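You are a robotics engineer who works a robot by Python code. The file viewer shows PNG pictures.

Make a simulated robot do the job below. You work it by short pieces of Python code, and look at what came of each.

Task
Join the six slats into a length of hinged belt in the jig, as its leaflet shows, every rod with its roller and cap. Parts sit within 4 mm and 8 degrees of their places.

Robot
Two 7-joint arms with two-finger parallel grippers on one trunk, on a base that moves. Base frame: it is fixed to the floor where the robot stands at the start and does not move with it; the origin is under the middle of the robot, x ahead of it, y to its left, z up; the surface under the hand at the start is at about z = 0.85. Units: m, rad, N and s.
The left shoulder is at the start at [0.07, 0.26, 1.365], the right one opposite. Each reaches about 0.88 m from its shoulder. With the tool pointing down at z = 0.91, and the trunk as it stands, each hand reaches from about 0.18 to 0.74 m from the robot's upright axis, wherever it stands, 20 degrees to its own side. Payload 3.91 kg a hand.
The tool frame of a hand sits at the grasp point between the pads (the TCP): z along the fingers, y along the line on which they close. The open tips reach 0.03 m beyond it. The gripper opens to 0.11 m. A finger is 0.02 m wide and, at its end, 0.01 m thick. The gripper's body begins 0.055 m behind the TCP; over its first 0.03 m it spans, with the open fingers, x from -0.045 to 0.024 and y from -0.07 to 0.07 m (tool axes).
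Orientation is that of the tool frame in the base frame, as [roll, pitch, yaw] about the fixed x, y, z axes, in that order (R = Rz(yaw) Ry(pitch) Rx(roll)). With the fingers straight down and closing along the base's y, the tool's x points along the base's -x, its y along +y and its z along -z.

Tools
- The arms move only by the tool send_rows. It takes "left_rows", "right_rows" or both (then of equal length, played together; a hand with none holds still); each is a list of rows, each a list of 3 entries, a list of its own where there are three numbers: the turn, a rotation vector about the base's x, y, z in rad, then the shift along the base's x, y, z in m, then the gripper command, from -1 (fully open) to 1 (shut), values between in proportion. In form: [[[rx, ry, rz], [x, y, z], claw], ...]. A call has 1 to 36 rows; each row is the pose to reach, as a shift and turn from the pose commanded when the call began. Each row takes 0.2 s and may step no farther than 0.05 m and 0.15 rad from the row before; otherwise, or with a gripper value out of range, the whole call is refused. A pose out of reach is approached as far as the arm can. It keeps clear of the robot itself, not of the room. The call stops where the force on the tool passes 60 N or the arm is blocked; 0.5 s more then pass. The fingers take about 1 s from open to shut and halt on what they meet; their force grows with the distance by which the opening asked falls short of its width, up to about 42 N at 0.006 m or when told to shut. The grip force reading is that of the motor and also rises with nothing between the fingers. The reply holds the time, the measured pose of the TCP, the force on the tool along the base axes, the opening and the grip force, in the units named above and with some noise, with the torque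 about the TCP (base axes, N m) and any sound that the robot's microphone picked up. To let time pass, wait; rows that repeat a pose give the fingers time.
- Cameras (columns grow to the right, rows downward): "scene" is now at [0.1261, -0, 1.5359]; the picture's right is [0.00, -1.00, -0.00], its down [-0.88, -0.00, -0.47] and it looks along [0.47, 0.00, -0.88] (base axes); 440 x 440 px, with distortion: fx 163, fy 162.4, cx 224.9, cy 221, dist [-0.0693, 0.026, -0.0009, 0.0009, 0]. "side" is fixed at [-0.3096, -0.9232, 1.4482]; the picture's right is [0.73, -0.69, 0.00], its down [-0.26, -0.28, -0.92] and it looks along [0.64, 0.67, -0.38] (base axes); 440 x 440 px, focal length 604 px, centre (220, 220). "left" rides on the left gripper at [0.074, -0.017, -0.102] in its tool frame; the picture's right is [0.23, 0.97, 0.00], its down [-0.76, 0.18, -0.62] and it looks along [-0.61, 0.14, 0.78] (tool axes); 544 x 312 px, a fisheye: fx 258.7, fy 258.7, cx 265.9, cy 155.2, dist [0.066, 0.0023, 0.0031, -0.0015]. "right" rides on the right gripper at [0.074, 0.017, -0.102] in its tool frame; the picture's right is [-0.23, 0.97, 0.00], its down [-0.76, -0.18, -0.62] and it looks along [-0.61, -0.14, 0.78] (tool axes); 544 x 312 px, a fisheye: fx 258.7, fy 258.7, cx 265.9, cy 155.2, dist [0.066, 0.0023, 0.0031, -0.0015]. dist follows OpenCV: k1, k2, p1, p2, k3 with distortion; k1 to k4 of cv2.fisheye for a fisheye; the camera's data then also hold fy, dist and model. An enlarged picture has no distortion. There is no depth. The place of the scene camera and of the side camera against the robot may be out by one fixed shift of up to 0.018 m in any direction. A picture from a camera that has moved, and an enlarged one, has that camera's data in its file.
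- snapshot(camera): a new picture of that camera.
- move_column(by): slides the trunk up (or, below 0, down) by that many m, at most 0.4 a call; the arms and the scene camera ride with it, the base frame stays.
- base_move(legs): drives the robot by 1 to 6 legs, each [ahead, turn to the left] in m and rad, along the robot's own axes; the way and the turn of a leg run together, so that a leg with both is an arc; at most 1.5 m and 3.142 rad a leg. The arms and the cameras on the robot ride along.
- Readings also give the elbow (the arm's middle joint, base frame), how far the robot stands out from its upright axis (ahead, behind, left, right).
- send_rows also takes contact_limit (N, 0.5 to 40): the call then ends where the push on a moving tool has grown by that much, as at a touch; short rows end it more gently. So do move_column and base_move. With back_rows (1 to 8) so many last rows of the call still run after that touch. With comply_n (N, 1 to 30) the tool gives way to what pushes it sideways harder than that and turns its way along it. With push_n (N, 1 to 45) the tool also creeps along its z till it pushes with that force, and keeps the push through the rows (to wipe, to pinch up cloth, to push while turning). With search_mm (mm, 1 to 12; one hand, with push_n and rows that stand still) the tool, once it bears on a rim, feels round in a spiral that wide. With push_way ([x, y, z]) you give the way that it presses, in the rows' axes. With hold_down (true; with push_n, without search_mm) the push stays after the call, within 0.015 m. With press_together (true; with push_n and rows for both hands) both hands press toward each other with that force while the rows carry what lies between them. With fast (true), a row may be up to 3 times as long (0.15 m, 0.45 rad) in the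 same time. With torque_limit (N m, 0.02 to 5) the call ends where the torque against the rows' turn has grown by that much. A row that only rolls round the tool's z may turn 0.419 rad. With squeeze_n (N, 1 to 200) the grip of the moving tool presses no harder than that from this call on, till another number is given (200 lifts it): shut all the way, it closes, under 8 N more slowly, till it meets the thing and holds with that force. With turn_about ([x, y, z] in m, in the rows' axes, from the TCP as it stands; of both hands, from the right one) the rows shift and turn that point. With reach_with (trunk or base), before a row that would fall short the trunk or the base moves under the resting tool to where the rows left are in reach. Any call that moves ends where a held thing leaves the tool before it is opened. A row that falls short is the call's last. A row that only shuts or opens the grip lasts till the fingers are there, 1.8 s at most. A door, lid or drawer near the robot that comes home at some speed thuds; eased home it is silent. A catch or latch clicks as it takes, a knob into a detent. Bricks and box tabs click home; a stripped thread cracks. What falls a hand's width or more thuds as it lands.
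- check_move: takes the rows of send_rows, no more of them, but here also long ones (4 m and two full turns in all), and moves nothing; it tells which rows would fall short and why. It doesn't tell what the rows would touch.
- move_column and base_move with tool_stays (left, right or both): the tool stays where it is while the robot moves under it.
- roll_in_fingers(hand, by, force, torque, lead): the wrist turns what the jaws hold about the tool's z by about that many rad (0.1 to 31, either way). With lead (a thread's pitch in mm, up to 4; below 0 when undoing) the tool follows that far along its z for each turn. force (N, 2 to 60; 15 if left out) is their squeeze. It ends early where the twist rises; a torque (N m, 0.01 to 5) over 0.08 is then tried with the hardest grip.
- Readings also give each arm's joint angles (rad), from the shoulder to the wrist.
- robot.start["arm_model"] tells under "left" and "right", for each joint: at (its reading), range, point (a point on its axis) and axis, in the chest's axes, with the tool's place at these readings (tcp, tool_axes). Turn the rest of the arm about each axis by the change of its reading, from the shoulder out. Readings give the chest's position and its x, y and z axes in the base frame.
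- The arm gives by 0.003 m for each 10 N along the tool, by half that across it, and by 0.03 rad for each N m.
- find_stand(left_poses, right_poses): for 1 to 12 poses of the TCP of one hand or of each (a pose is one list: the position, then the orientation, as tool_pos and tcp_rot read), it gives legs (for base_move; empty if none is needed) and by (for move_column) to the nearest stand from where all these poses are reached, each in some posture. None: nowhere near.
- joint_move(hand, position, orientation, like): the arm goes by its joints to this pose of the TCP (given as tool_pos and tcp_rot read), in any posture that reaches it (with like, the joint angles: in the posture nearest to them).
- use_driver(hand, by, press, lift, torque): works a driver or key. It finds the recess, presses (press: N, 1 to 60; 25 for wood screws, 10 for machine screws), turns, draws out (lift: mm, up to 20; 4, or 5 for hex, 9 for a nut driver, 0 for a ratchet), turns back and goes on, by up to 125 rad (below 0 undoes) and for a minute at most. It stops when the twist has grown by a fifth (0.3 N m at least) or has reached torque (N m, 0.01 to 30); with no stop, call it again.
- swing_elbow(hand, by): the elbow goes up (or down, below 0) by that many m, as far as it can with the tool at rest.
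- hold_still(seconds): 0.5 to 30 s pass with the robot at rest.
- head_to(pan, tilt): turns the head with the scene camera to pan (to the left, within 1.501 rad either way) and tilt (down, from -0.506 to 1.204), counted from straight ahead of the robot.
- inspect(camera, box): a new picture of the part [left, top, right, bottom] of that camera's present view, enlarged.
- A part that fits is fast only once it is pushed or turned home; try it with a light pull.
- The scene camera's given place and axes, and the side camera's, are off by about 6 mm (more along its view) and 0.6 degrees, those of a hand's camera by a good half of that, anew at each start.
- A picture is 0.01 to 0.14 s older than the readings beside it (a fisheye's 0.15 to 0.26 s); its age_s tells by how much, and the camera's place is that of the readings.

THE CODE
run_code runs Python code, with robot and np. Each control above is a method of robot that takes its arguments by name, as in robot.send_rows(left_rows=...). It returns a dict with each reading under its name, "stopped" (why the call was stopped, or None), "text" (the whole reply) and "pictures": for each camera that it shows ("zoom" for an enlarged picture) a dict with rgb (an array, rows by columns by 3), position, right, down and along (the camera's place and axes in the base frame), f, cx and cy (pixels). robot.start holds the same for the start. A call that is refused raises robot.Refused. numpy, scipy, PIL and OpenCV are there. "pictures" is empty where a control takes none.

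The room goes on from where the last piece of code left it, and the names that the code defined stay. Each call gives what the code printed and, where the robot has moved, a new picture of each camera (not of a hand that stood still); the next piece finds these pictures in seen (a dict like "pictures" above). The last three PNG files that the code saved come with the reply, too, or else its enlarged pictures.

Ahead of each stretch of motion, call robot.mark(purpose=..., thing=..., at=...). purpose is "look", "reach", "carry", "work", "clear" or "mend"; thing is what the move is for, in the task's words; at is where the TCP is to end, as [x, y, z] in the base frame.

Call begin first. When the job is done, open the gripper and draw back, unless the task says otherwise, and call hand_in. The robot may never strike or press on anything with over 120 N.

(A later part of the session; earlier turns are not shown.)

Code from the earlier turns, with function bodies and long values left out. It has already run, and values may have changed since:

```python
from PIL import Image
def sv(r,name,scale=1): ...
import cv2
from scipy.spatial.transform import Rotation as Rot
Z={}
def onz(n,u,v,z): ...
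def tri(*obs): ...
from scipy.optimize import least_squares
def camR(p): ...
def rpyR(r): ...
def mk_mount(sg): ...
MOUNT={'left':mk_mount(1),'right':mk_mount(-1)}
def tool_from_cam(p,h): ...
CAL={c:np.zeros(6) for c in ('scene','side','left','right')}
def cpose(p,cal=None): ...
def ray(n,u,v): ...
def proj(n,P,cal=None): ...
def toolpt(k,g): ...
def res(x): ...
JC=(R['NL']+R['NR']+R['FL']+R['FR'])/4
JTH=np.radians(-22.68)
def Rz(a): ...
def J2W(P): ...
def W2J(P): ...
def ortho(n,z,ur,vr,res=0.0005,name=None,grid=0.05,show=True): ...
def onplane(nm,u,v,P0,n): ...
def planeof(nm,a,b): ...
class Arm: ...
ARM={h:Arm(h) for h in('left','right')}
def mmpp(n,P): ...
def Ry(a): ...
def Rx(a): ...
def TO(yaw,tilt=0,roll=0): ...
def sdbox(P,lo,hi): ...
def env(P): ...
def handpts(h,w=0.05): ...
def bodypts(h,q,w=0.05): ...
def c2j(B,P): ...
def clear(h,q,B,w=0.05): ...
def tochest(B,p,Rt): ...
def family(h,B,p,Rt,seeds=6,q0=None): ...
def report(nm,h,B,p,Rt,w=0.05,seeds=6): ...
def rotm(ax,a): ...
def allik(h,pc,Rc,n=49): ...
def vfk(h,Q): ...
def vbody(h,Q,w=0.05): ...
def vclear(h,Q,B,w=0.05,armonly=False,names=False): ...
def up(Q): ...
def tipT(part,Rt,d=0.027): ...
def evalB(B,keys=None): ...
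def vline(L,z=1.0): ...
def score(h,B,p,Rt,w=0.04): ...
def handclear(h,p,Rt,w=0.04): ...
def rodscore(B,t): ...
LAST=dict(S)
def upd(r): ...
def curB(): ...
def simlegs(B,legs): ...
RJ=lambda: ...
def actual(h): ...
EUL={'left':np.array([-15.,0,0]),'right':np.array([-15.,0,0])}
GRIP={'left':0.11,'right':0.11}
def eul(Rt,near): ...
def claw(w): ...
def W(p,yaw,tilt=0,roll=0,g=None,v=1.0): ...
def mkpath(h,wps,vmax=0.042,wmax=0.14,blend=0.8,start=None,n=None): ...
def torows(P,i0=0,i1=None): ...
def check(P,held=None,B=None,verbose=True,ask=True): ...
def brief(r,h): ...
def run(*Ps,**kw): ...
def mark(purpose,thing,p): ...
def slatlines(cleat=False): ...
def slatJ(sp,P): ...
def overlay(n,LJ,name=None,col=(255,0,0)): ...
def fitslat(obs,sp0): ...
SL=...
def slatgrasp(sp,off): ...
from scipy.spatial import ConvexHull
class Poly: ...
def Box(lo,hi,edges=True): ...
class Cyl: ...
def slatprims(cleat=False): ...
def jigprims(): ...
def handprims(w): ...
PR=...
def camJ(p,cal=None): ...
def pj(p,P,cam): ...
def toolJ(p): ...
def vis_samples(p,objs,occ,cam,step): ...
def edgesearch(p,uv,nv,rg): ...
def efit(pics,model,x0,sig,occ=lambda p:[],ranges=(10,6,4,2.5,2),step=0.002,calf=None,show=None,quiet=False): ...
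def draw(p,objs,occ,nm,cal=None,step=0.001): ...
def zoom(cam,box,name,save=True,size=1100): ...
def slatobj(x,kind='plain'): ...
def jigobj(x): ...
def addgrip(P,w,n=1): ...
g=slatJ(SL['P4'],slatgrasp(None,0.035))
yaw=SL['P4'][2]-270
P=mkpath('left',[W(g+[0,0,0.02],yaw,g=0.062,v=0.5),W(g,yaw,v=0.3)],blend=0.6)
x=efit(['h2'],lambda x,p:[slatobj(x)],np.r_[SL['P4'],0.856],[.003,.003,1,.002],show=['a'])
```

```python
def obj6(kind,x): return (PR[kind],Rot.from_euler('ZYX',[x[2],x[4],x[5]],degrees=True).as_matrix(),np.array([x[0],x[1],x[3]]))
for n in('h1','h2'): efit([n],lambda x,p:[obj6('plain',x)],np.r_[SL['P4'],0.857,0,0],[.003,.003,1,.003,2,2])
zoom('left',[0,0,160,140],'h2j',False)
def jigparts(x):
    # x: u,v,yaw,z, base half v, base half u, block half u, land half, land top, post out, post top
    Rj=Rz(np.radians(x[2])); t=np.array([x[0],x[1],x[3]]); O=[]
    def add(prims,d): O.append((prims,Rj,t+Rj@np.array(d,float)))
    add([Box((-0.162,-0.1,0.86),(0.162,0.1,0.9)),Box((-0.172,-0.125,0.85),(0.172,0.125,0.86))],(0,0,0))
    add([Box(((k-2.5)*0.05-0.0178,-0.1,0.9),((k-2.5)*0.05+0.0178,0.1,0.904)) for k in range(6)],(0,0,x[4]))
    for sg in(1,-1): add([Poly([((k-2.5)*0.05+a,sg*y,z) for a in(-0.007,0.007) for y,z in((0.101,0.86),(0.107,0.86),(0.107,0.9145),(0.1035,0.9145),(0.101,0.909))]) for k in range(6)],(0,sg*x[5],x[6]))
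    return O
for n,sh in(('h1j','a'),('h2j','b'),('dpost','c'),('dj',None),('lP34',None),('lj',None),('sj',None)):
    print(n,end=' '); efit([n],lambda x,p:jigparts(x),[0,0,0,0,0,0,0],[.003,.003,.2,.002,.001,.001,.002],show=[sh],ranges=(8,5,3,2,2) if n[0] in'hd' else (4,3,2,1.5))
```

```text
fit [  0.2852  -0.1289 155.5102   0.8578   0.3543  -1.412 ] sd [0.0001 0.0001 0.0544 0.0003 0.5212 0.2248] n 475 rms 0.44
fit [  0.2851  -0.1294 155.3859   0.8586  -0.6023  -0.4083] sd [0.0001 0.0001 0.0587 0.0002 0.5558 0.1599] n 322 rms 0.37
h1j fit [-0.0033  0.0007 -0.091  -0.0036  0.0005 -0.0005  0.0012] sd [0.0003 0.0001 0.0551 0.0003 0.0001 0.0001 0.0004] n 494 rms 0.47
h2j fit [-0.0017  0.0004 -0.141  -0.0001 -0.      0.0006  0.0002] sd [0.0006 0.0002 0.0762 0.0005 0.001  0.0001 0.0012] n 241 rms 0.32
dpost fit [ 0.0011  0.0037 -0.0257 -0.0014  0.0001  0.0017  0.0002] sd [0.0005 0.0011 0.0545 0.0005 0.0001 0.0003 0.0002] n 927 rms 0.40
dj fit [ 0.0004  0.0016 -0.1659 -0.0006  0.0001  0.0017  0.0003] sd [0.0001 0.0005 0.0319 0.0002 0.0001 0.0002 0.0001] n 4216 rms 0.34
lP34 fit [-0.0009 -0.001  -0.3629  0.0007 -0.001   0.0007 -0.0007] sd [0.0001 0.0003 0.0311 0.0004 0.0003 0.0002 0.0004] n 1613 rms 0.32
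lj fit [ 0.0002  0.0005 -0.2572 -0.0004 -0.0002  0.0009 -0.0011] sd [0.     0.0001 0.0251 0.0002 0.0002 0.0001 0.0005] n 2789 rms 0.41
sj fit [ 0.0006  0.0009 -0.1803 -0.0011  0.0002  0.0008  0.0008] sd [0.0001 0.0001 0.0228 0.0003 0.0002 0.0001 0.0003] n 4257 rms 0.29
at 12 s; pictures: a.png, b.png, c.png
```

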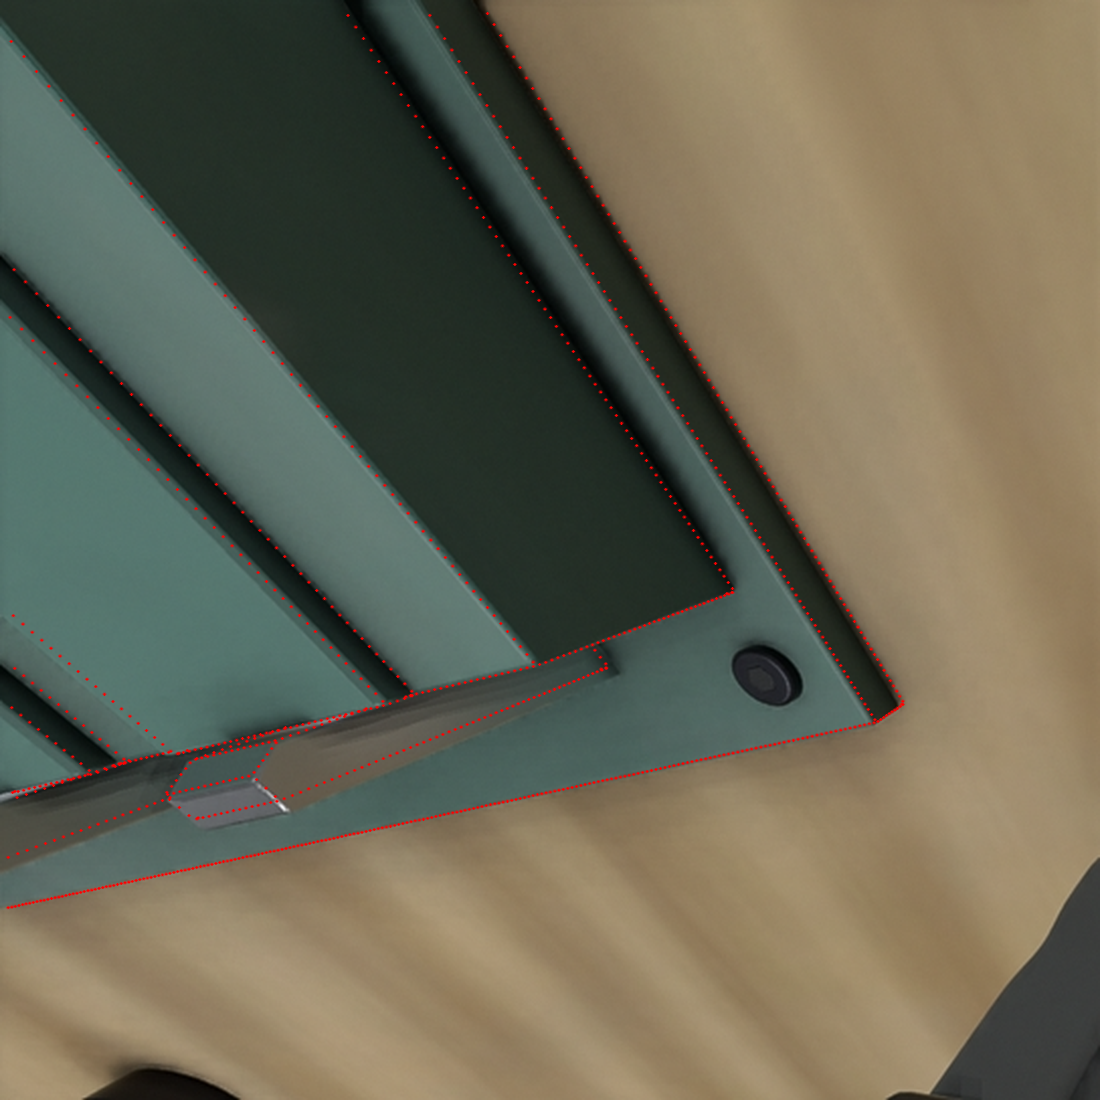

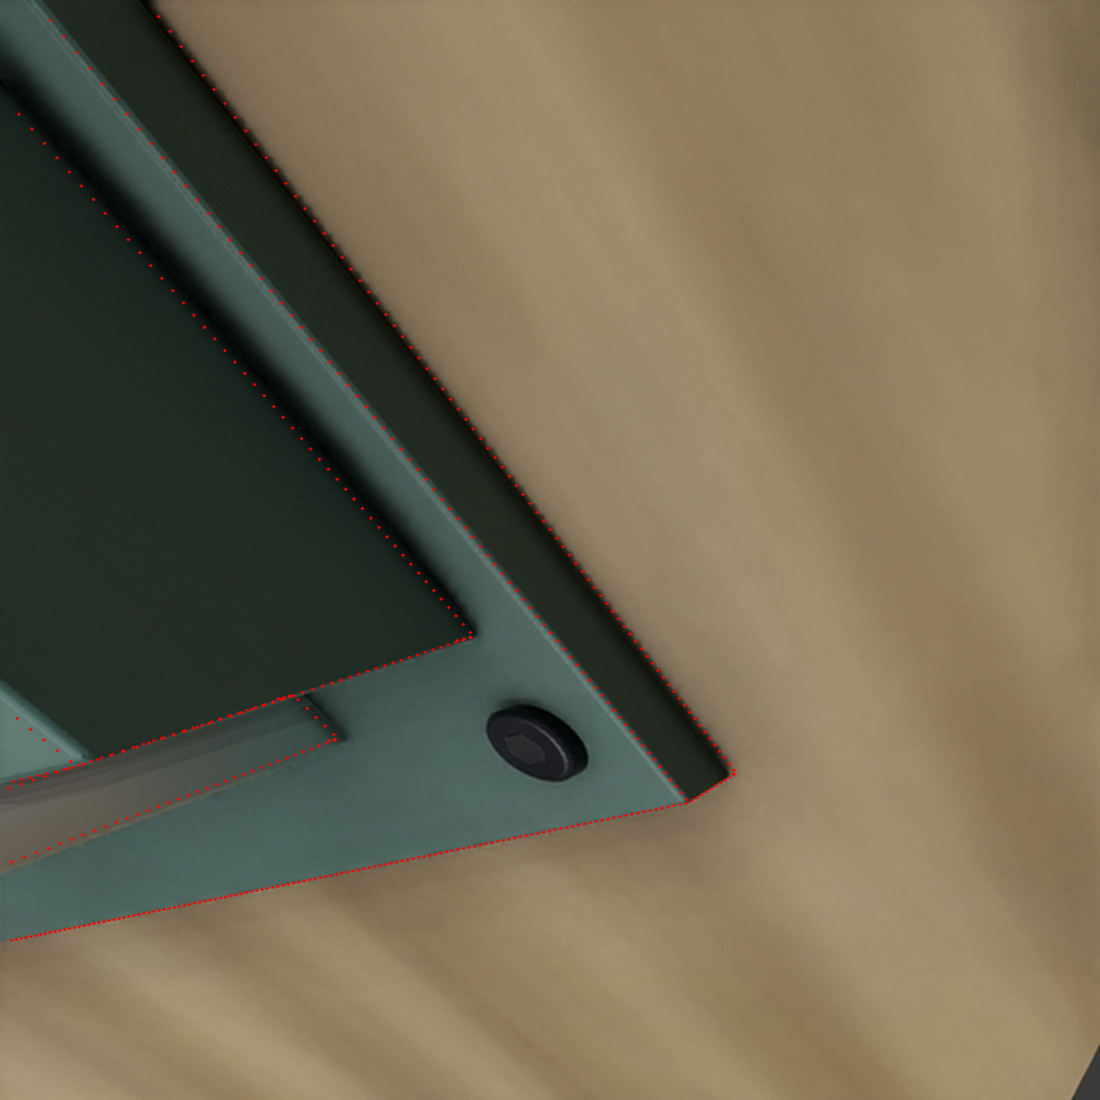

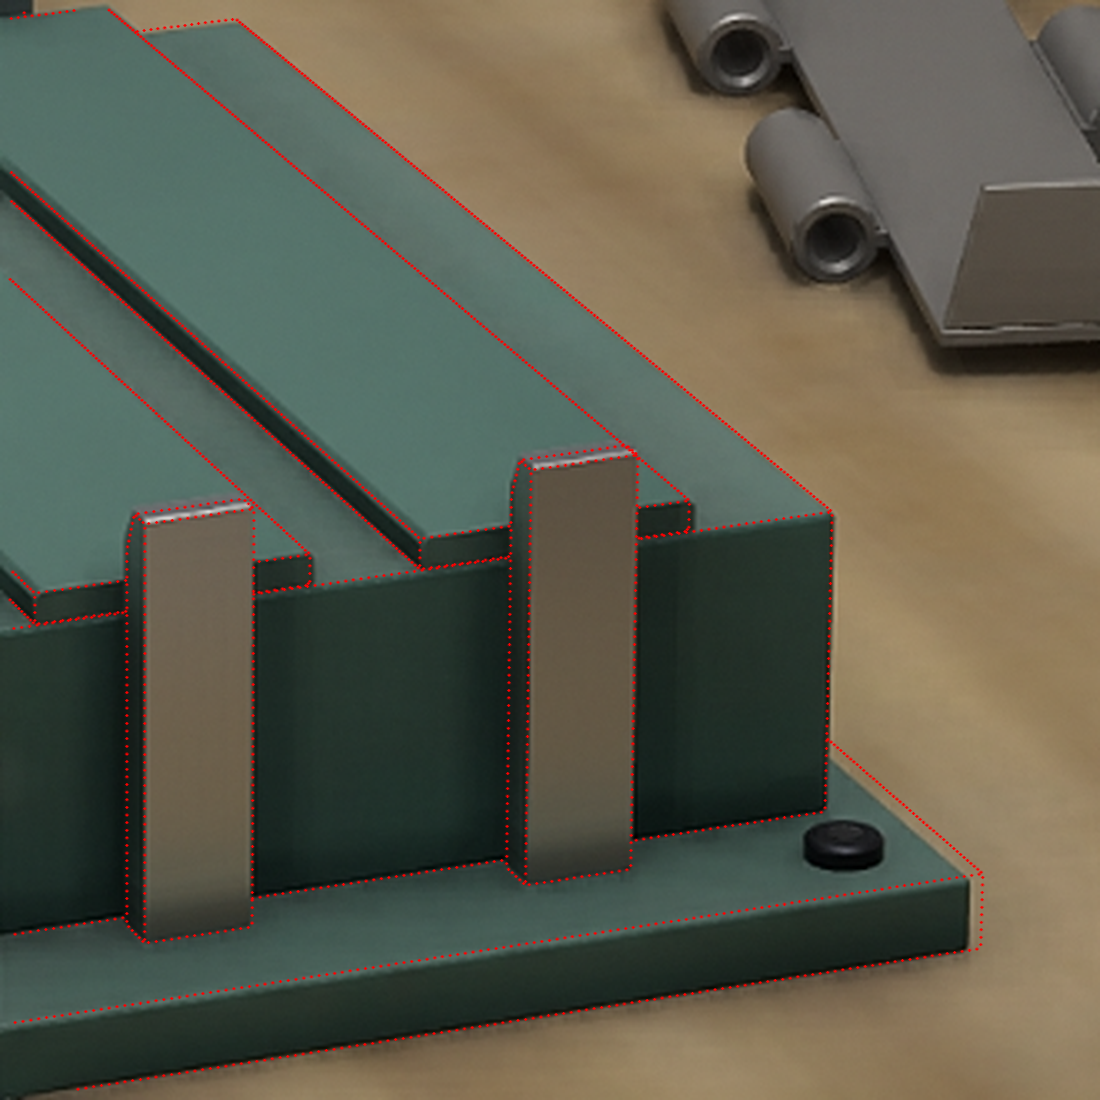

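```python
def jigprims():
    L=[Box((-0.162,-0.0995,0.86),(0.162,0.0995,0.9)),Box((-0.170,-0.125,0.85),(0.170,0.125,0.86)),Cyl((-0.152,0,0.906),2,0.004,0.006,rings=[])]
    for k in range(6):
        c=(k-2.5)*0.05; L.append(Box((c-0.0179,-0.1,0.9),(c+0.0179,0.1,0.9041)))
        for sg in(1,-1): L.append(Poly([(c+a,sg*y,z) for a in(-0.007,0.007) for y,z in((0.1015,0.86),(0.108,0.86),(0.108,0.915),(0.1045,0.915),(0.1015,0.909))]))
    return L
PR['jig']=jigprims(); JIG=(PR['jig'],np.eye(3),np.zeros(3))
def reframe(du,dv,dth):
    global JC,JTH
    JC=J2W([du,dv,0]); JTH+=np.radians(dth)
    for k,s in SL.items(): s[:2]=(Rz(np.radians(-dth))@[s[0]-du,s[1]-dv,0])[:2]; s[2]-=dth
    for h in EUL: EUL[h][0]-=dth
reframe(0.0003,0.0006,-0.2)
for n in('h1j','h2j','dpost','dj','lP34','lj','sj'):
    print(n,end=' '); efit([n],lambda x,p:[jigobj(x)],[0,0,0,0],[.002,.002,.2,.002],ranges=(8,5,3,2,2) if n[0] in'hd' else (4,3,2,1.5))
x=efit(['h2'],lambda x,p:[slatobj(x)],np.r_[SL['P4'],0.858],[.003,.003,1,.002])
Rt,t=toolJ(Z['h2']); HELD=(Rt.T@Rz(np.radians(x[2])),Rt.T@(np.array([x[0],x[1],0.857])-t)); print(HELD)
def toolfor(pos,Robj,near):
    Rt=Robj@HELD[0].T; return np.array(pos)-Rt@HELD[1],eul(Rt,near)
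def heldpts():
    Q=np.array([(a,b,c) for a in(-0.031,0.031) for b in np.linspace(-0.1,0.1,9) for c in(-0.006,0.022)]); return Q@HELD[0].T+HELD[1]
p,e=toolfor((-0.125,0,0.906+0.016),np.eye(3),[-270,0,0]); print(p,e)
p0,_=actual('left')
P=mkpath('left',[W(p0+[0,0,0.03],EUL['left'][0],v=0.5),W(p0+[-0.03,0.02,0.11],EUL['left'][0]-5),W((0.1,-0.03,1.0),-170),W(p+[0,0,0.04],*e),W(p,*e,v=0.4)]); check(P,heldpts())
```

```text
h1j fit [ 0.0018  0.0012 -0.2028  0.0008] sd [0.0002 0.0001 0.0557 0.0002] n 503 rms 0.43
h2j fit [ 0.0002 -0.0001 -0.0371  0.    ] sd [0.0004 0.0002 0.0713 0.0003] n 250 rms 0.39
dpost fit [ 0.0007  0.0024  0.2395 -0.0012] sd [0.0005 0.0011 0.0462 0.0005] n 921 rms 0.47
dj fit [ 0.0002  0.0009  0.0635 -0.0006] sd [0.0001 0.0004 0.0275 0.0002] n 4209 rms 0.32
lP34 fit [-0.001  -0.0017 -0.1669  0.0005] sd [0.0001 0.0002 0.0259 0.0002] n 1890 rms 0.37
lj fit [-0.0001  0.     -0.084  -0.0005] sd [0.     0.0001 0.0223 0.0001] n 2788 rms 0.39
sj fit [ 0.0005  0.0004  0.0087 -0.0012] sd [0.0001 0.0001 0.0217 0.0002] n 4214 rms 0.24
fit [  0.2852  -0.129  155.3402   0.8585] sd [0.0001 0.0001 0.0657 0.0002] n 315 rms 0.44
(array([[ 0.0004, -1.    , -0.0067],
       [-1.    , -0.0004, -0.0025],
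       [ 0.0025,  0.0068, -1.    ]]), array([ 0.0355, -0.0075,  0.0239]))
[-0.1326  0.0353  0.9462] [-269.9768   -0.3867   -0.1411]
left rows 27 nmin (2, 24) arm best/track/worst [('0.052', 'wallB', '1'), ('0.048', 'leaf', '0'), ('0.047', 'leaf', '1')] hand ('0.053', 'table', '0') held ('0.011', 'jig', '26') qend [-0.85  1.47 -0.47  2.37 -0.36 -0.84 -2.69] j7 -2.69..0.65 | every row is in reach
at 12 s; pictures: scene, side
```

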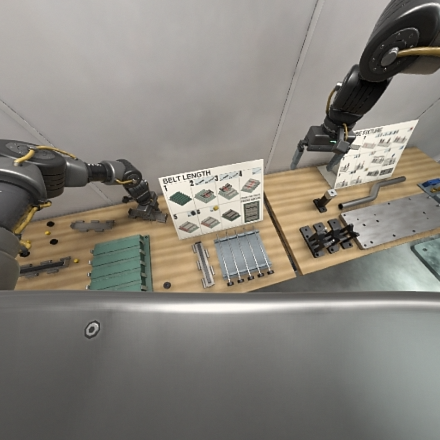

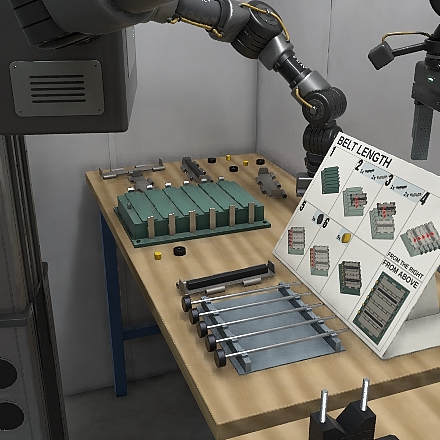

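```python
B=curB()
for y in list(P['Y'][12::3])+[P['Y'][-1],np.r_[p-[0,0,0.016],e,0]]:
    Q=allik('left',*tochest(B,y[:3],TO(*y[3:6])),n=97); Q=Q[(Q[:,2]<0.3)&(Q[:,5]>-1.5)&(Q[:,4]<0.8)]; Q=Q[np.argsort(Q[:,2])]
    print(np.round(y[:4],3),len(Q))
    for q in Q[np.linspace(0,len(Q)-1,4).astype(int)]: print('     ',np.round(q,2),np.round(c2j(B,vfk('left',q)['E'][0]),2))
```

```text
[   0.062   -0.019    0.998 -186.233] 22
      [ 1.74  1.15 -2.57  2.24 -0.82 -0.42 -0.53] [0.05 0.16 1.42]
      [ 1.45  1.26 -2.13  2.24 -1.03 -0.42 -0.54] [0.03 0.18 1.38]
      [ 0.96  1.29 -1.5   2.23 -1.25 -0.44 -0.55] [0.   0.19 1.34]
      [ 0.5   1.24 -0.9   2.23 -1.46 -0.45 -0.56] [-0.02  0.2   1.29]
[   0.007   -0.004    0.994 -210.006] 21
      [ 1.65  1.29 -2.53  2.35 -0.85 -0.55 -0.99] [0.01 0.19 1.4 ]
      [ 1.26  1.37 -2.02  2.35 -1.03 -0.55 -0.98] [-0.01  0.21  1.37]
      [ 0.54  1.37 -1.16  2.36 -1.25 -0.54 -0.98] [-0.04  0.22  1.33]
      [ 0.1   1.28 -0.57  2.36 -1.46 -0.53 -0.97] [-0.07  0.21  1.29]
[  -0.048    0.012    0.991 -233.778] 22
      [ 1.51  1.43 -2.48  2.44 -0.82 -0.69 -1.51] [-0.03  0.22  1.38]
      [ 0.4   1.47 -1.23  2.44 -1.03 -0.67 -1.48] [-0.07  0.23  1.35]
      [-0.26  1.37 -0.43  2.45 -1.25 -0.65 -1.46] [-0.1   0.23  1.32]
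      [-0.4   1.24 -0.14  2.46 -1.46 -0.63 -1.44] [-0.13  0.23  1.28]
[  -0.104    0.027    0.988 -257.52 ] 31
      [-0.87  1.58 -0.3   2.48 -0.61 -0.81 -2.18] [-0.09  0.24  1.39]
      [-1.07  1.46  0.04  2.48 -0.82 -0.79 -2.13] [-0.12  0.25  1.37]
      [-0.95  1.29  0.12  2.5  -1.13 -0.76 -2.07] [-0.17  0.25  1.33]
      [-0.84  1.11  0.22  2.51 -1.43 -0.72 -2.01] [-0.21  0.24  1.28]
[  -0.132    0.035    0.963 -269.918] 20
      [ 0.62  1.56 -2.03  2.42 -0.24 -0.85 -2.69] [-0.09  0.24  1.38]
      [-1.13  1.21  0.15  2.43 -0.88 -0.83 -2.57] [-0.21  0.25  1.33]
      [-1.07  1.1   0.22  2.43 -1.06 -0.81 -2.55] [-0.24  0.24  1.31]
      [-1.    0.98  0.3   2.44 -1.28 -0.79 -2.52] [-0.27  0.23  1.28]
[  -0.133    0.035    0.946 -269.977] 39
      [ 1.02  1.49 -2.51  2.37 -0.12 -0.84 -2.72] [-0.07  0.24  1.37]
      [-1.03  1.4  -0.21  2.37 -0.49 -0.84 -2.68] [-0.15  0.25  1.35]
      [-1.07  1.15  0.1   2.37 -0.88 -0.83 -2.64] [-0.22  0.25  1.31]
      [-0.96  0.91  0.29  2.38 -1.28 -0.81 -2.61] [-0.28  0.22  1.26]
[  -0.133    0.035    0.93  -269.977] 42
      [ 1.01  1.42 -2.56  2.32 -0.03 -0.84 -2.73] [-0.06  0.23  1.35]
      [-0.85  1.39 -0.43  2.32 -0.43 -0.83 -2.72] [-0.14  0.25  1.34]
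      [-1.02  1.11  0.05  2.32 -0.85 -0.83 -2.71] [-0.23  0.24  1.3 ]
      [-0.93  0.84  0.29  2.32 -1.28 -0.83 -2.71] [-0.3   0.2   1.24]
at 12 s; pictures: none, as the robot has not moved
```

```python
P=mkpath('left',[W(p0+[0,0,0.03],EUL['left'][0],v=0.5),W(p0+[-0.03,0.02,0.09],EUL['left'][0]-5),W((0.1,-0.02,0.975),-175),W(p+[0.02,0.005,0.02],*e),W(p,*e,v=0.4)]); check(P,heldpts())
mark('carry','plain slat 1',p); run(P)
zoom('left',[100,0,440,230],'h3')
def heldobj(p,kind,x):
    Rt,t=toolJ(p); dR=Rot.from_rotvec(np.radians(x[3:6])).as_matrix(); Rh=dR@HELD[0]
    piv=np.array([0,0,0.025]); return (PR[kind],Rt@Rh,t+Rt@(piv+dR@(HELD[1]-piv)+x[:3]))
x=efit(['h3'],lambda x,p:[heldobj(p,'plain',x),jigobj(x[6:])],np.zeros(10),[.001,.001,.002,1,1,.5,.002,.002,.2,.002],show=['a'])
zoom('side',[112,170,192,250],'b')
```

```text
left rows 26 nmin (5, 22) arm best/track/worst [('0.053', 'wallB', '1'), ('0.048', 'leaf', '0'), ('0.047', 'leaf', '1')] hand ('0.053', 'table', '0') held ('0.011', 'jig', '25') qend [ 1.02  1.49 -2.51  2.37 -0.12 -0.84 -2.72] j7 -2.72..0.65 | every row is in reach
 t=18.2 stop: None F [ 0.0431  0.6694 -3.    ] T [ 0.0999  0.0205 -0.01  ] w 0.0491 gf 41.8 q [0.916, 1.52, -2.374, 2.377, -0.169, -0.826, -2.707] elb [-0.0833  0.2351  1.3688] zc 1.4097 ["left joints allow a turn about the tool's z of: [0.175, -5.76]"]
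  at [-0.1341  0.0355  0.9463] [-269.58    0.27    0.12] err mm [-1.6  0.2  0.1] reading-cam [1.5 0.2 0.5]
fit [-0.0002  0.0005 -0.0005  0.0704  0.1057 -0.2941 -0.0002  0.0016 -0.1965 -0.0011] sd [0.0001 0.0001 0.0002 0.5563 0.2142 0.0703 0.0001 0.0002 0.0592 0.0002] n 740 rms 0.39
at 18 s; pictures: scene, left, side, h3.png, a.png, b.png
```

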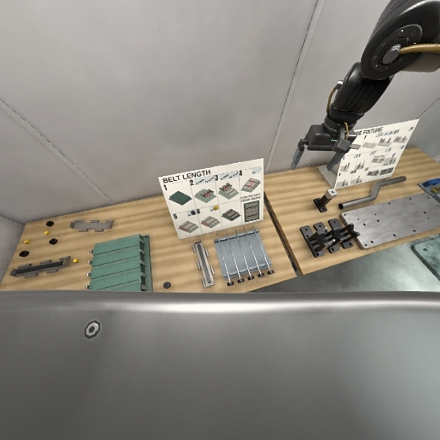

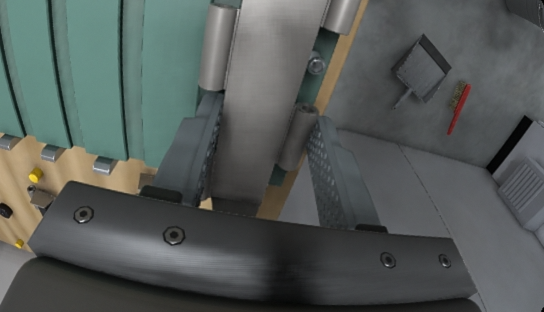

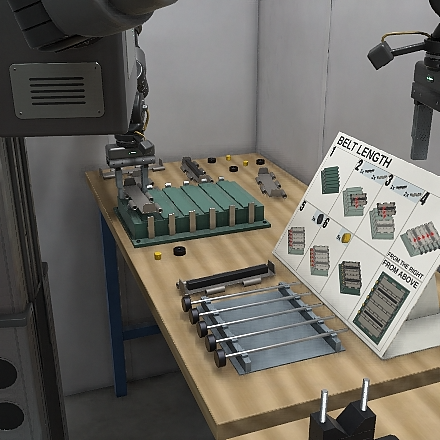

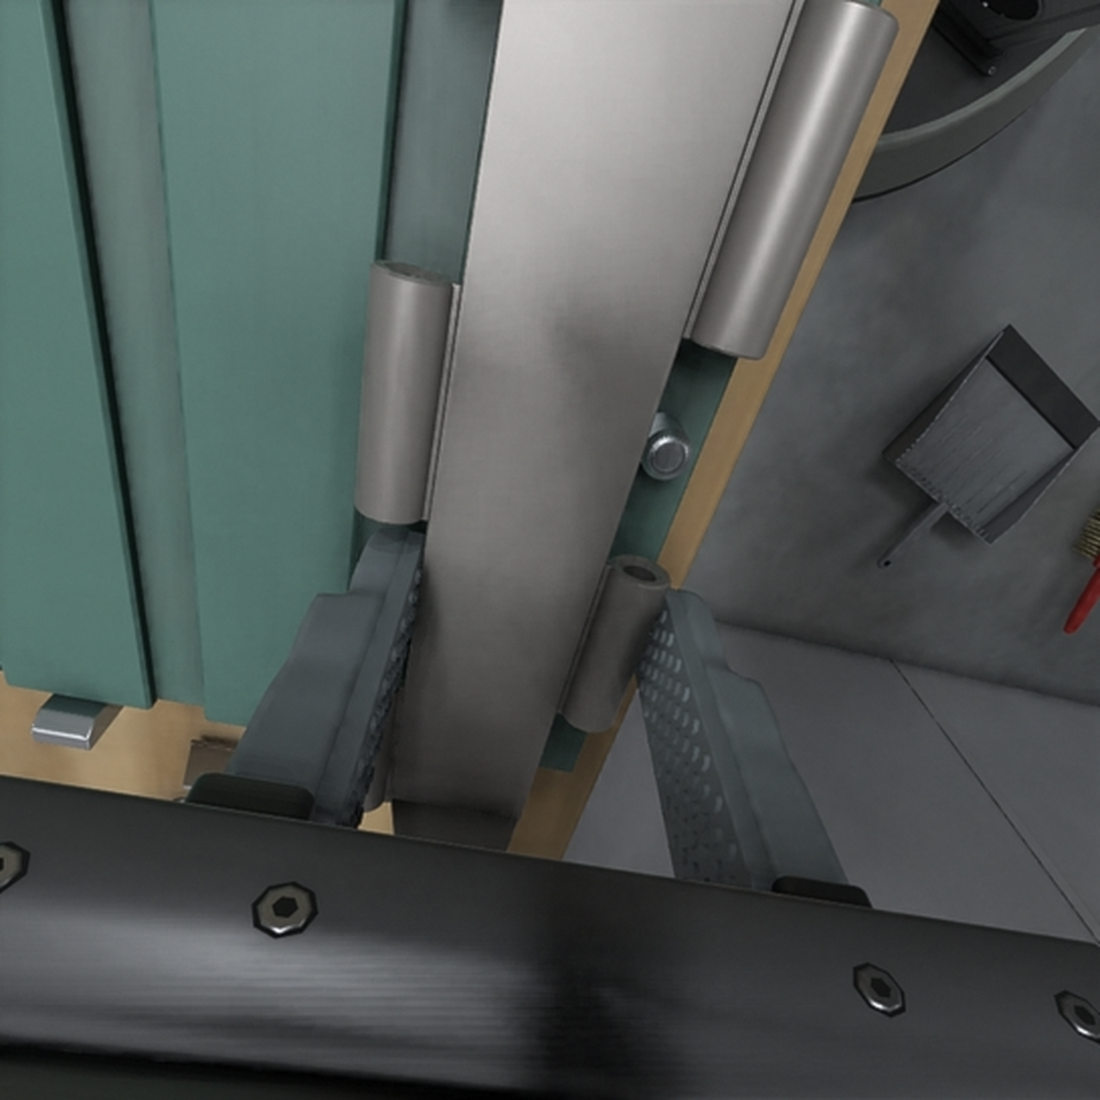

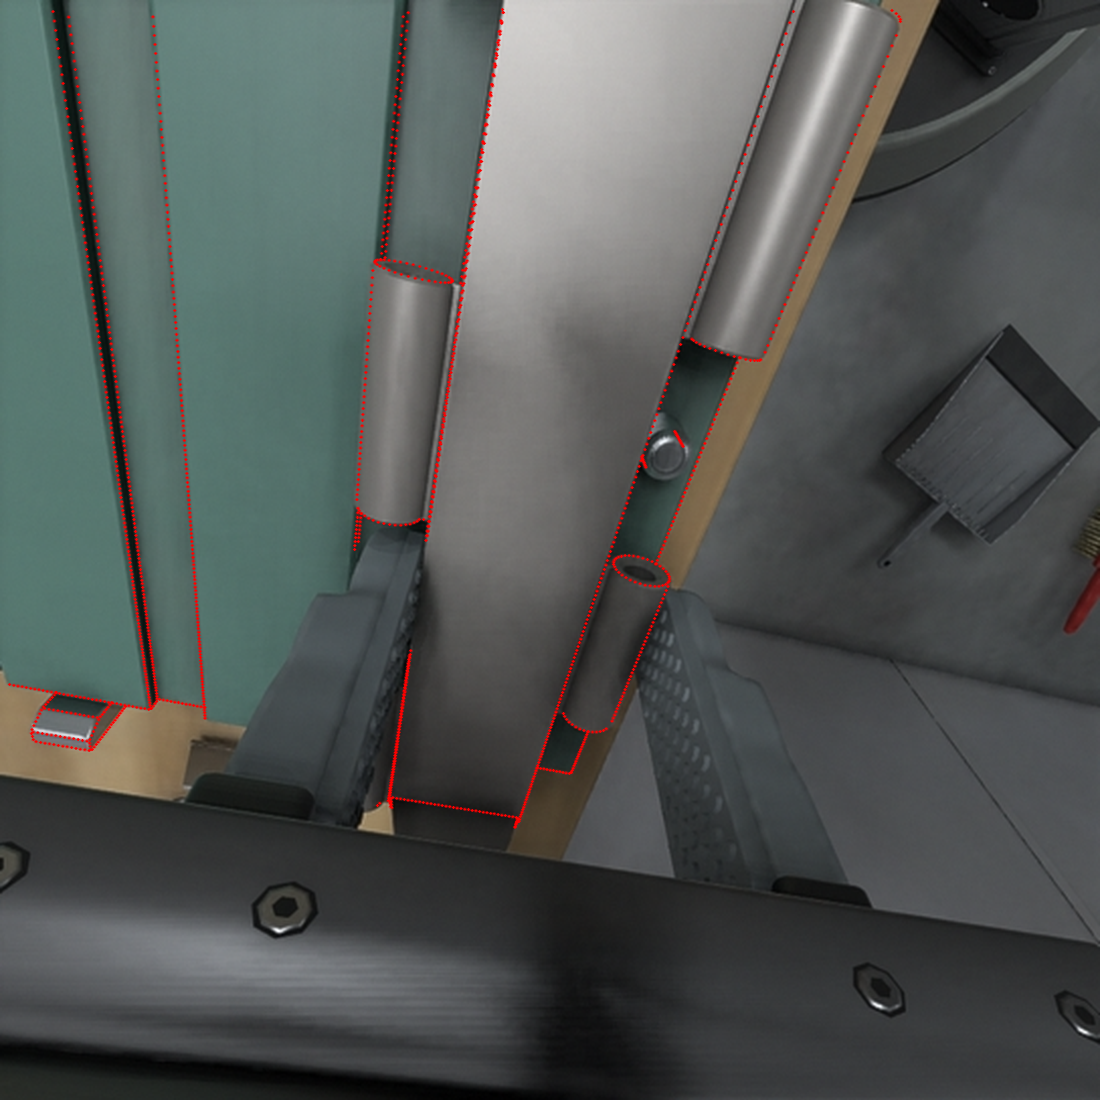

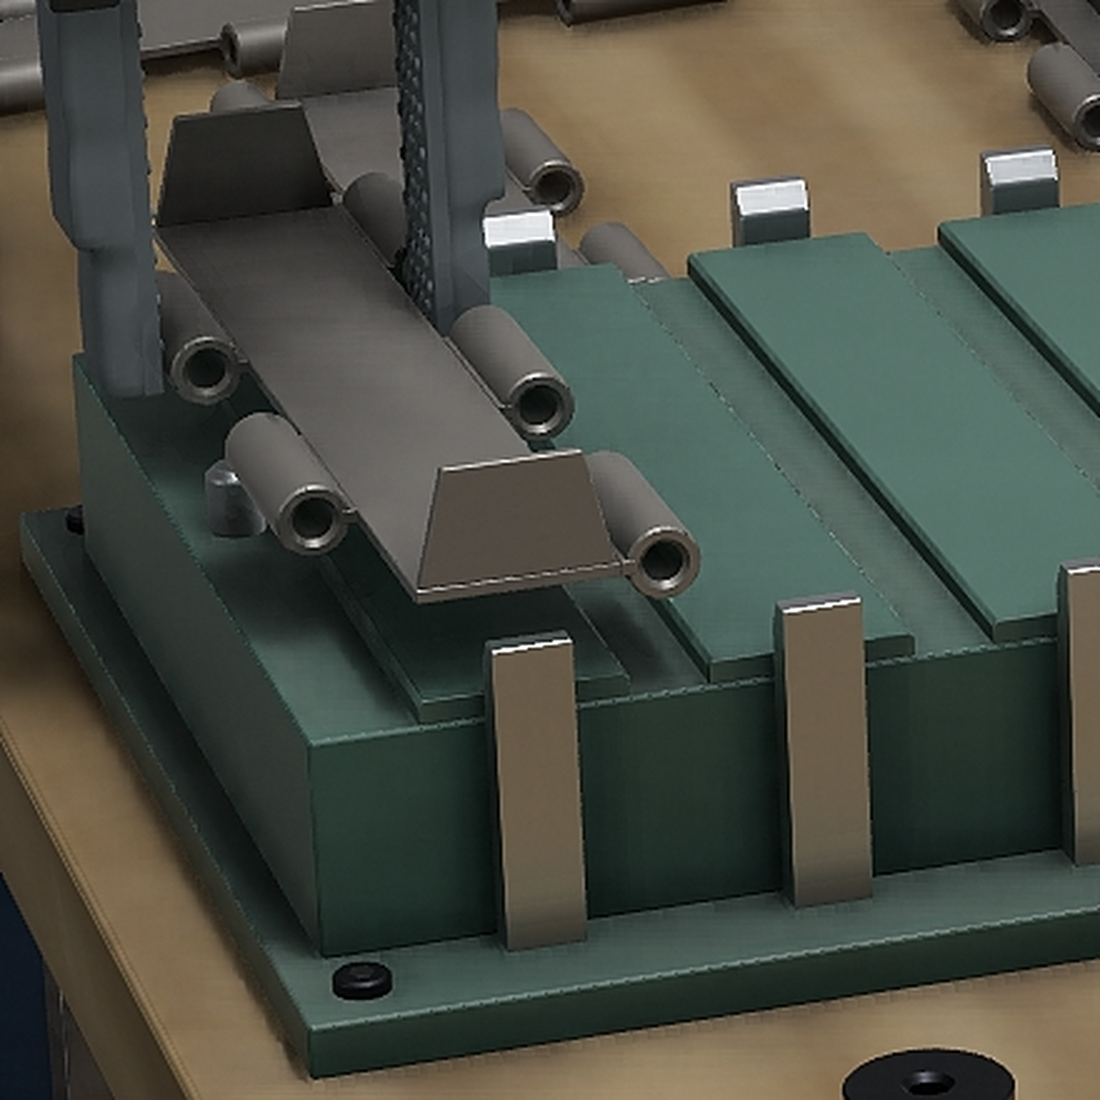

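```python
def relfit(names,model,x0,sig,show=None,occ=lambda p:[],ranges=(9,6,4,2.5,2),csig=None,quiet=False,step=0.002):
    n=len(x0); cams=sorted(set(Z[k]['cam'] for k in names)); cs=[]
    for c in cams: cs+=(csig or {}).get(c,{'side':[.001]*3+[.001]*3,'scene':[.004]*3+[.004]*3}.get(c,[.001]*3+[.003]*3))
    def calf(x,p):
        i=cams.index(p['cam']); k=p.get('key',p['cam']); return {k:CAL[k]+x[n+6*i:n+6*i+6]}
    x=efit(names,lambda x,p:model(x[:n],p),np.r_[x0,np.zeros(len(cs))],np.r_[sig,cs],occ=occ,ranges=ranges,calf=calf,show=show,quiet=True,step=step)
    global DC; DC={c:x[n+6*i:n+6*i+6] for i,c in enumerate(cams)}
    if not quiet: print('rel',np.round(x[:n],4),'dcam',{c:np.round(d*1e3,1).tolist() for c,d in DC.items()})
    return x[:n]
PLACED=[]
def handocc(h):
    p,Rt=actual(h); return (handprims(LAST[h+'_grip_width']),Rt,p)
HO=handocc('left')
occ=lambda p:[HO] if p['cam']!='left' else []
zoom('left',[100,0,440,230],'h3',False); zoom('side',[112,170,192,250],'d3',False)
s6=[.002,.002,1,.002,1,1]
x=relfit(['h3'],lambda x,p:[obj6('plain',x),JIG],[-0.126,0,0,0.922,0,0],s6)
x=relfit(['d3'],lambda x,p:[obj6('plain',x),JIG],x,s6,occ=occ)
x=relfit(['h3','d3'],lambda x,p:[obj6('plain',x),JIG],x,s6,occ=occ,show=[None,'a'])
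```

```text
rel [-0.1266 -0.0011  0.7918  0.9242  0.2066 -0.8567] dcam {'left': [-0.2, -0.1, -1.6, 2.1, 2.7, -0.3]}
rel [-0.1267 -0.0019  0.8601  0.9233 -0.3215 -0.3444] dcam {'side': [-0.6, 0.9, -1.3, 0.5, 0.6, 0.5]}
rel [-0.1267 -0.0015  0.8566  0.9233 -0.2503 -0.3432] dcam {'left': [0.3, -0.9, -1.7, 0.2, 0.9, -3.5], 'side': [-0.5, 0.9, -1.4, 0.5, 0.5, 0.7]}
at 18 s; pictures: a.png
```

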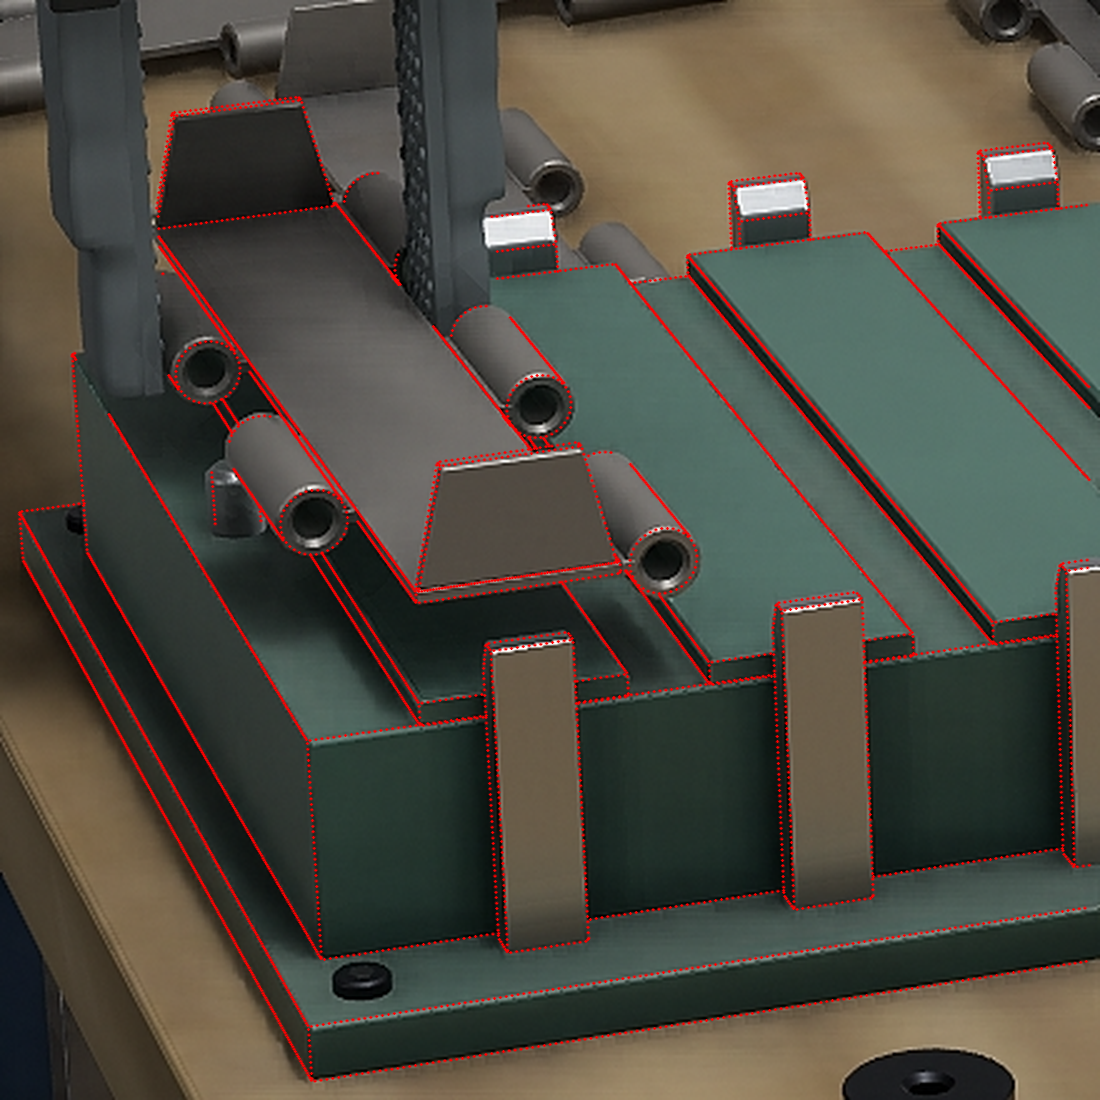

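```python
def moved(h,Rnow,pnow,Rtg,ptg,st):
    dR=Rtg@Rnow.T; return np.array(ptg)+dR@(st[0]-pnow),eul(dR@st[1],EUL[h])
def lower(x,k,zend,lim=5):
    _,Rn,pn=obj6('plain',x); st=actual('left'); uk=(k-3.5)*0.05
    p1,e1=moved('left',Rn,pn,np.eye(3),(uk,0,min(0.917,x[3])),st); p2,e2=moved('left',Rn,pn,np.eye(3),(uk,0,zend),st)
    P=mkpath('left',[W(p1,*e1,v=0.1),W(p2,*e2,v=0.08)],blend=0.3,start=st); print(len(P['Y']),p2)
    return P,p2
P,p2=lower(x,1,0.9052); mark('carry','plain slat 1',p2); r=run(P,contact_limit=6)
HO=handocc('left')
zoom('left',[100,0,440,230],'h3',False); zoom('side',[112,170,192,250],'d3',False)
x=relfit(['h3','d3'],lambda x,p:[obj6('plain',x),JIG],[-0.125,0,0,0.906,0,0],s6,occ=occ,show=[None,'a'])
```

```text
6 [-0.1318  0.0371  0.9285]
 t=20.2 stop: stopped in row 6 (left hand): the force on the tool changed by as much as was asked; the commanded pose now lies on the row's line, as far along as the tool got F [ 1.4411 -0.5858 -2.8   ] T [0.1261 0.0098 0.02  ] w 0.0491 gf 42.3 q [0.899, 1.491, -2.363, 2.344, -0.162, -0.817, -2.71] elb [-0.0758  0.2366  1.3537] zc 1.4031 ["left joints allow a turn about the tool's z of: [0.175, -5.585]", "stopped in row 6 (left hand): the force on the tool changed by as much as was asked; the commanded pose now lies on the row's line, as far along as the tool got"]
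  at [-0.1298  0.0367  0.9314] [-270.63   -0.13    0.19] err mm [ 2.  -0.4  2.9] reading-cam [0.4 1.8 0.3]
rel [-0.1242 -0.0001 -0.0964  0.9067 -0.5734  0.1948] dcam {'left': [1.1, -0.8, -0.8, 2.4, 3.1, -2.0], 'side': [-0.6, 1.0, -1.4, 0.6, 0.6, 0.5]}
at 20 s; pictures: scene, left, side, a.png
```

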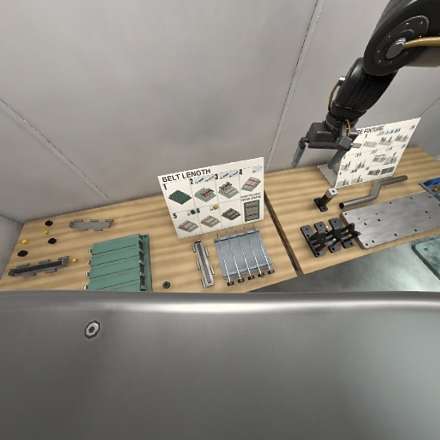

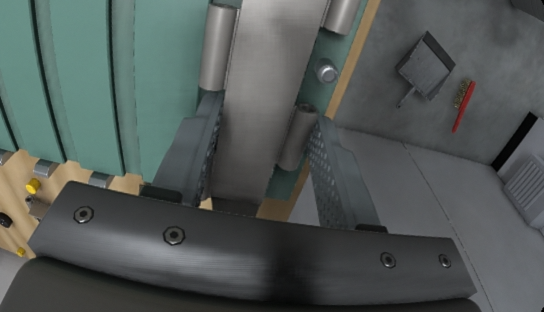

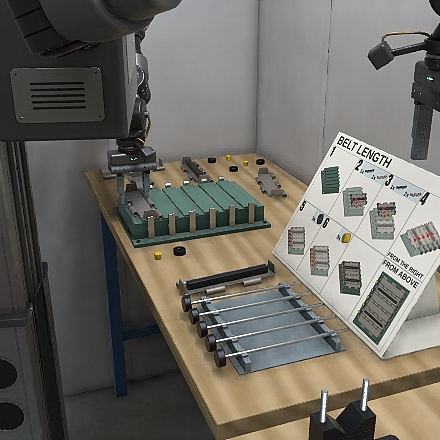

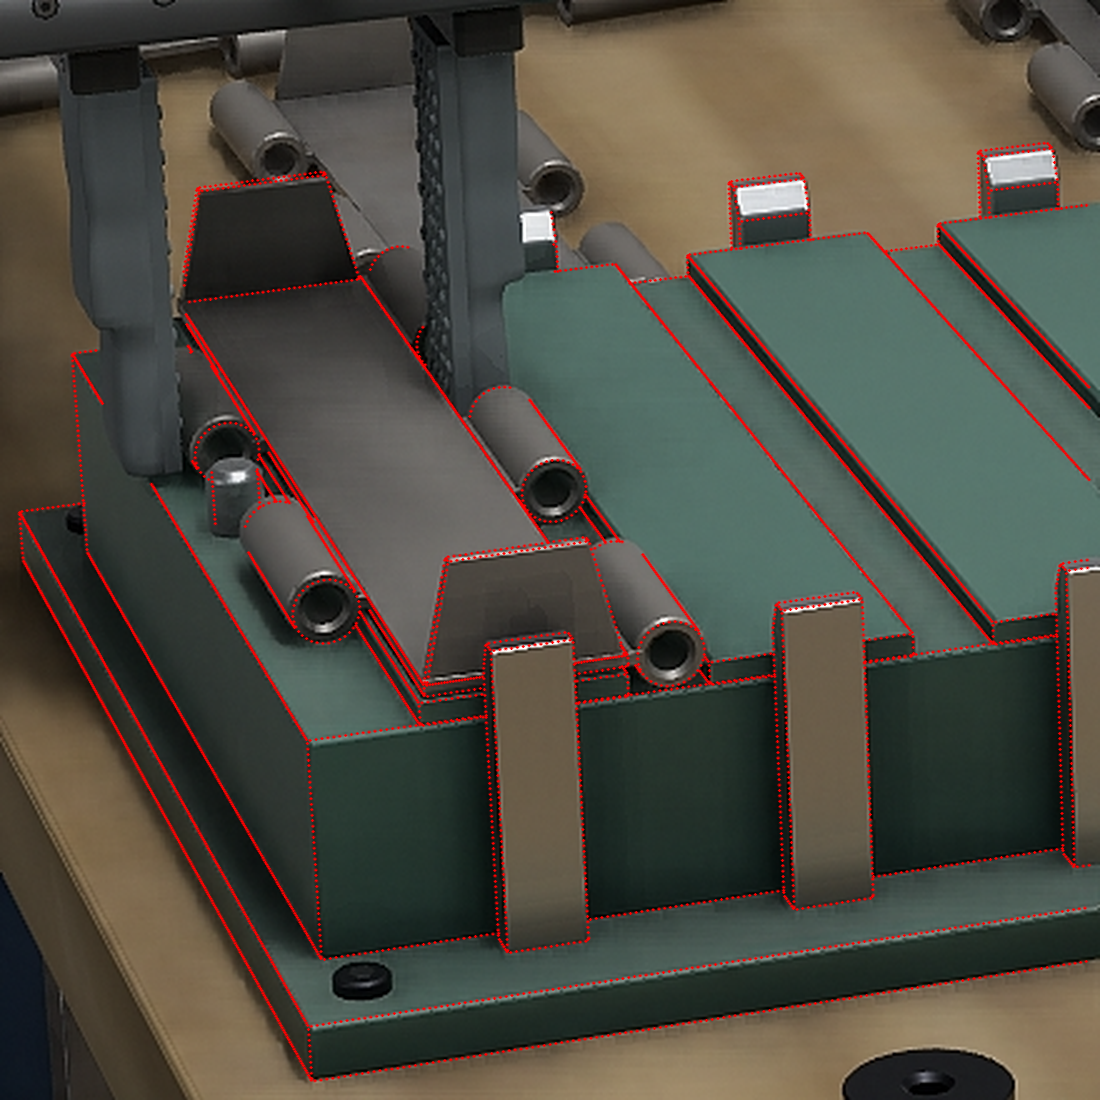

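```python
DIFF={'left':[],'right':[]}
def measure(h):
    p=robot.snapshot(camera=h)['pictures'][h]; t,Rt=tool_from_cam(p,h); t2=np.array(LAST[h+'_tool_pos']); R2=rpyR(LAST[h+'_tcp_rot'])
    DIFF[h].append(np.r_[Rt.T@(t2-t),Rot.from_matrix(Rt.T@R2).as_rotvec()])
    return W2J((t+t2)/2),RJ().T@Rot.from_matrix([Rt,R2]).mean().as_matrix()
EST={h:measure(h) for h in ARM}
def actual(h): return EST[h]
def fuse(h,pred=None,gain=0.45):
    m=measure(h)
    if pred is None: EST[h]=m; inn=np.zeros(6)
    else:
        rv=Rot.from_matrix(m[1]@pred[1].T).as_rotvec(); inn=np.r_[(m[0]-pred[0])*1e3,np.degrees(rv)]
        if np.linalg.norm(inn[:3])>3.5 or np.linalg.norm(inn[3:])>1: gain=0.9
        EST[h]=(pred[0]+gain*(m[0]-pred[0]),Rot.from_rotvec(gain*rv).as_matrix()@pred[1])
    EUL[h]=eul(EST[h][1],EUL[h]); return inn
def run(*Ps,**kw):
    N=len(Ps[0]['Y']); nc=int(np.ceil(N/36)); cut=np.linspace(0,N,nc+1).round().astype(int)
    for a,b in zip(cut[:-1],cut[1:]):
        r=upd(robot.send_rows(**{P['h']+'_rows':torows(P,a,b) for P in Ps},**kw))
        for P in Ps: EUL[P['h']]=P['Y'][b-1,3:6].copy(); GRIP[P['h']]=P['Y'][b-1,6]
        if r['stopped']: break
    for P in Ps:
        h=P['h']; brief(r,h); y=P['Y'][-1]; free=not r['stopped'] and not any(k in kw for k in('push_n','comply_n'))
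        inn=fuse(h,(y[:3],TO(*y[3:6])) if free else None); print('  at',EST[h][0],np.round(EUL[h],2),'innov',np.round(inn,1),'to go mm',np.round((y[:3]-EST[h][0])*1e3,1))
    return r
def brief(r,h):
    extra=[l for l in r['text'].split('\n') if not any(l.startswith(k) for k in('clock','left_','right_','trunk','robot x','stands','chest','head pan','left joints','right joints','stopped'))]
    print(' t=%.1f'%r['clock'],'stop:',r['stopped'],'F',np.round(RJ().T@r[h+'_contact_force'],1),'T',np.round(RJ().T@r[h+'_wrist_torque'],2),'w',r[h+'_grip_width'],'gf',r[h+'_finger_force'],'q',np.round(r[h+'_joint angles'],2),'elb',np.round(W2J(r[h+'_elbow']),3),'zc',r['chest position'][2],extra)
def zoom(cam,box,name,save=True,size=1100):
    r=robot.inspect(camera=cam,box=[int(round(b)) for b in box]); p=dict(r['pictures']['zoom']); p['s']=size/max(p['rgb'].shape[:2]); p['cam']=cam
    if cam in ARM:
        p['w']=LAST[cam+'_grip_width']; Rm,tm=MOUNT[cam]; t,Rt=EST[cam]; p['raw']=(p['position'],camR(p)); p['position']=J2W(t+Rt@tm); p['right'],p['down'],p['along']=(RJ()@Rt@Rm).T
    if save: Image.fromarray(p['rgb']).resize((size,size),Image.LANCZOS).save(name+'.png')
    Z[name]=p; return p
def prefix(P,rows):
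    P['Y']=np.vstack([np.array(rows,float),P['Y']]); return P
def release_then(h,w,wps,shift=(0,0,0),**kw):
    p0,R0=EST[h]; e=eul(R0,EUL[h]); p1=p0+shift; g0=GRIP[h]; GRIP[h]=w
    P=mkpath(h,wps,start=(p1,R0),**kw); GRIP[h]=g0; P['p0']=p0
    return prefix(P,([np.r_[p1,e,g0]] if np.any(shift) else [])+[np.r_[p1,e,w]])
PLACED=[('plain',np.array([-0.125,0,0,0.906,0,0]))]
g=slatJ(SL['P2'],slatgrasp(None,0)); g[2]=0.883; yaw=SL['P2'][2]-450; p0=EST['left'][0]
P=release_then('left',0.055,[W(p0+[0,0,0.015],EUL['left'][0],v=0.4),W(p0+[0,0.005,0.05],EUL['left'][0]),W((g[0]-0.01,g[1]-0.04,0.98),yaw,g=0.07),W(g+[0,0,0.04],yaw)],shift=(-0.0006,0,-0.0004)); check(P)
mark('clear','plain slat 1',p0+[0,0,0.05])
```

```text
left rows 12 nmin (1, 3) arm best/track/worst [('0.169', 'jig', '0'), ('0.169', 'jig', '0'), ('0.148', 'wallL', '11')] hand ('0.041', 'jig', '0') held ('9', '', '0') qend [-0.62  1.74 -0.95  1.72  0.   -0.01 -2.77] j7 -2.77..-2.70 | every row is in reach
at 20 s; pictures: scene, side
```

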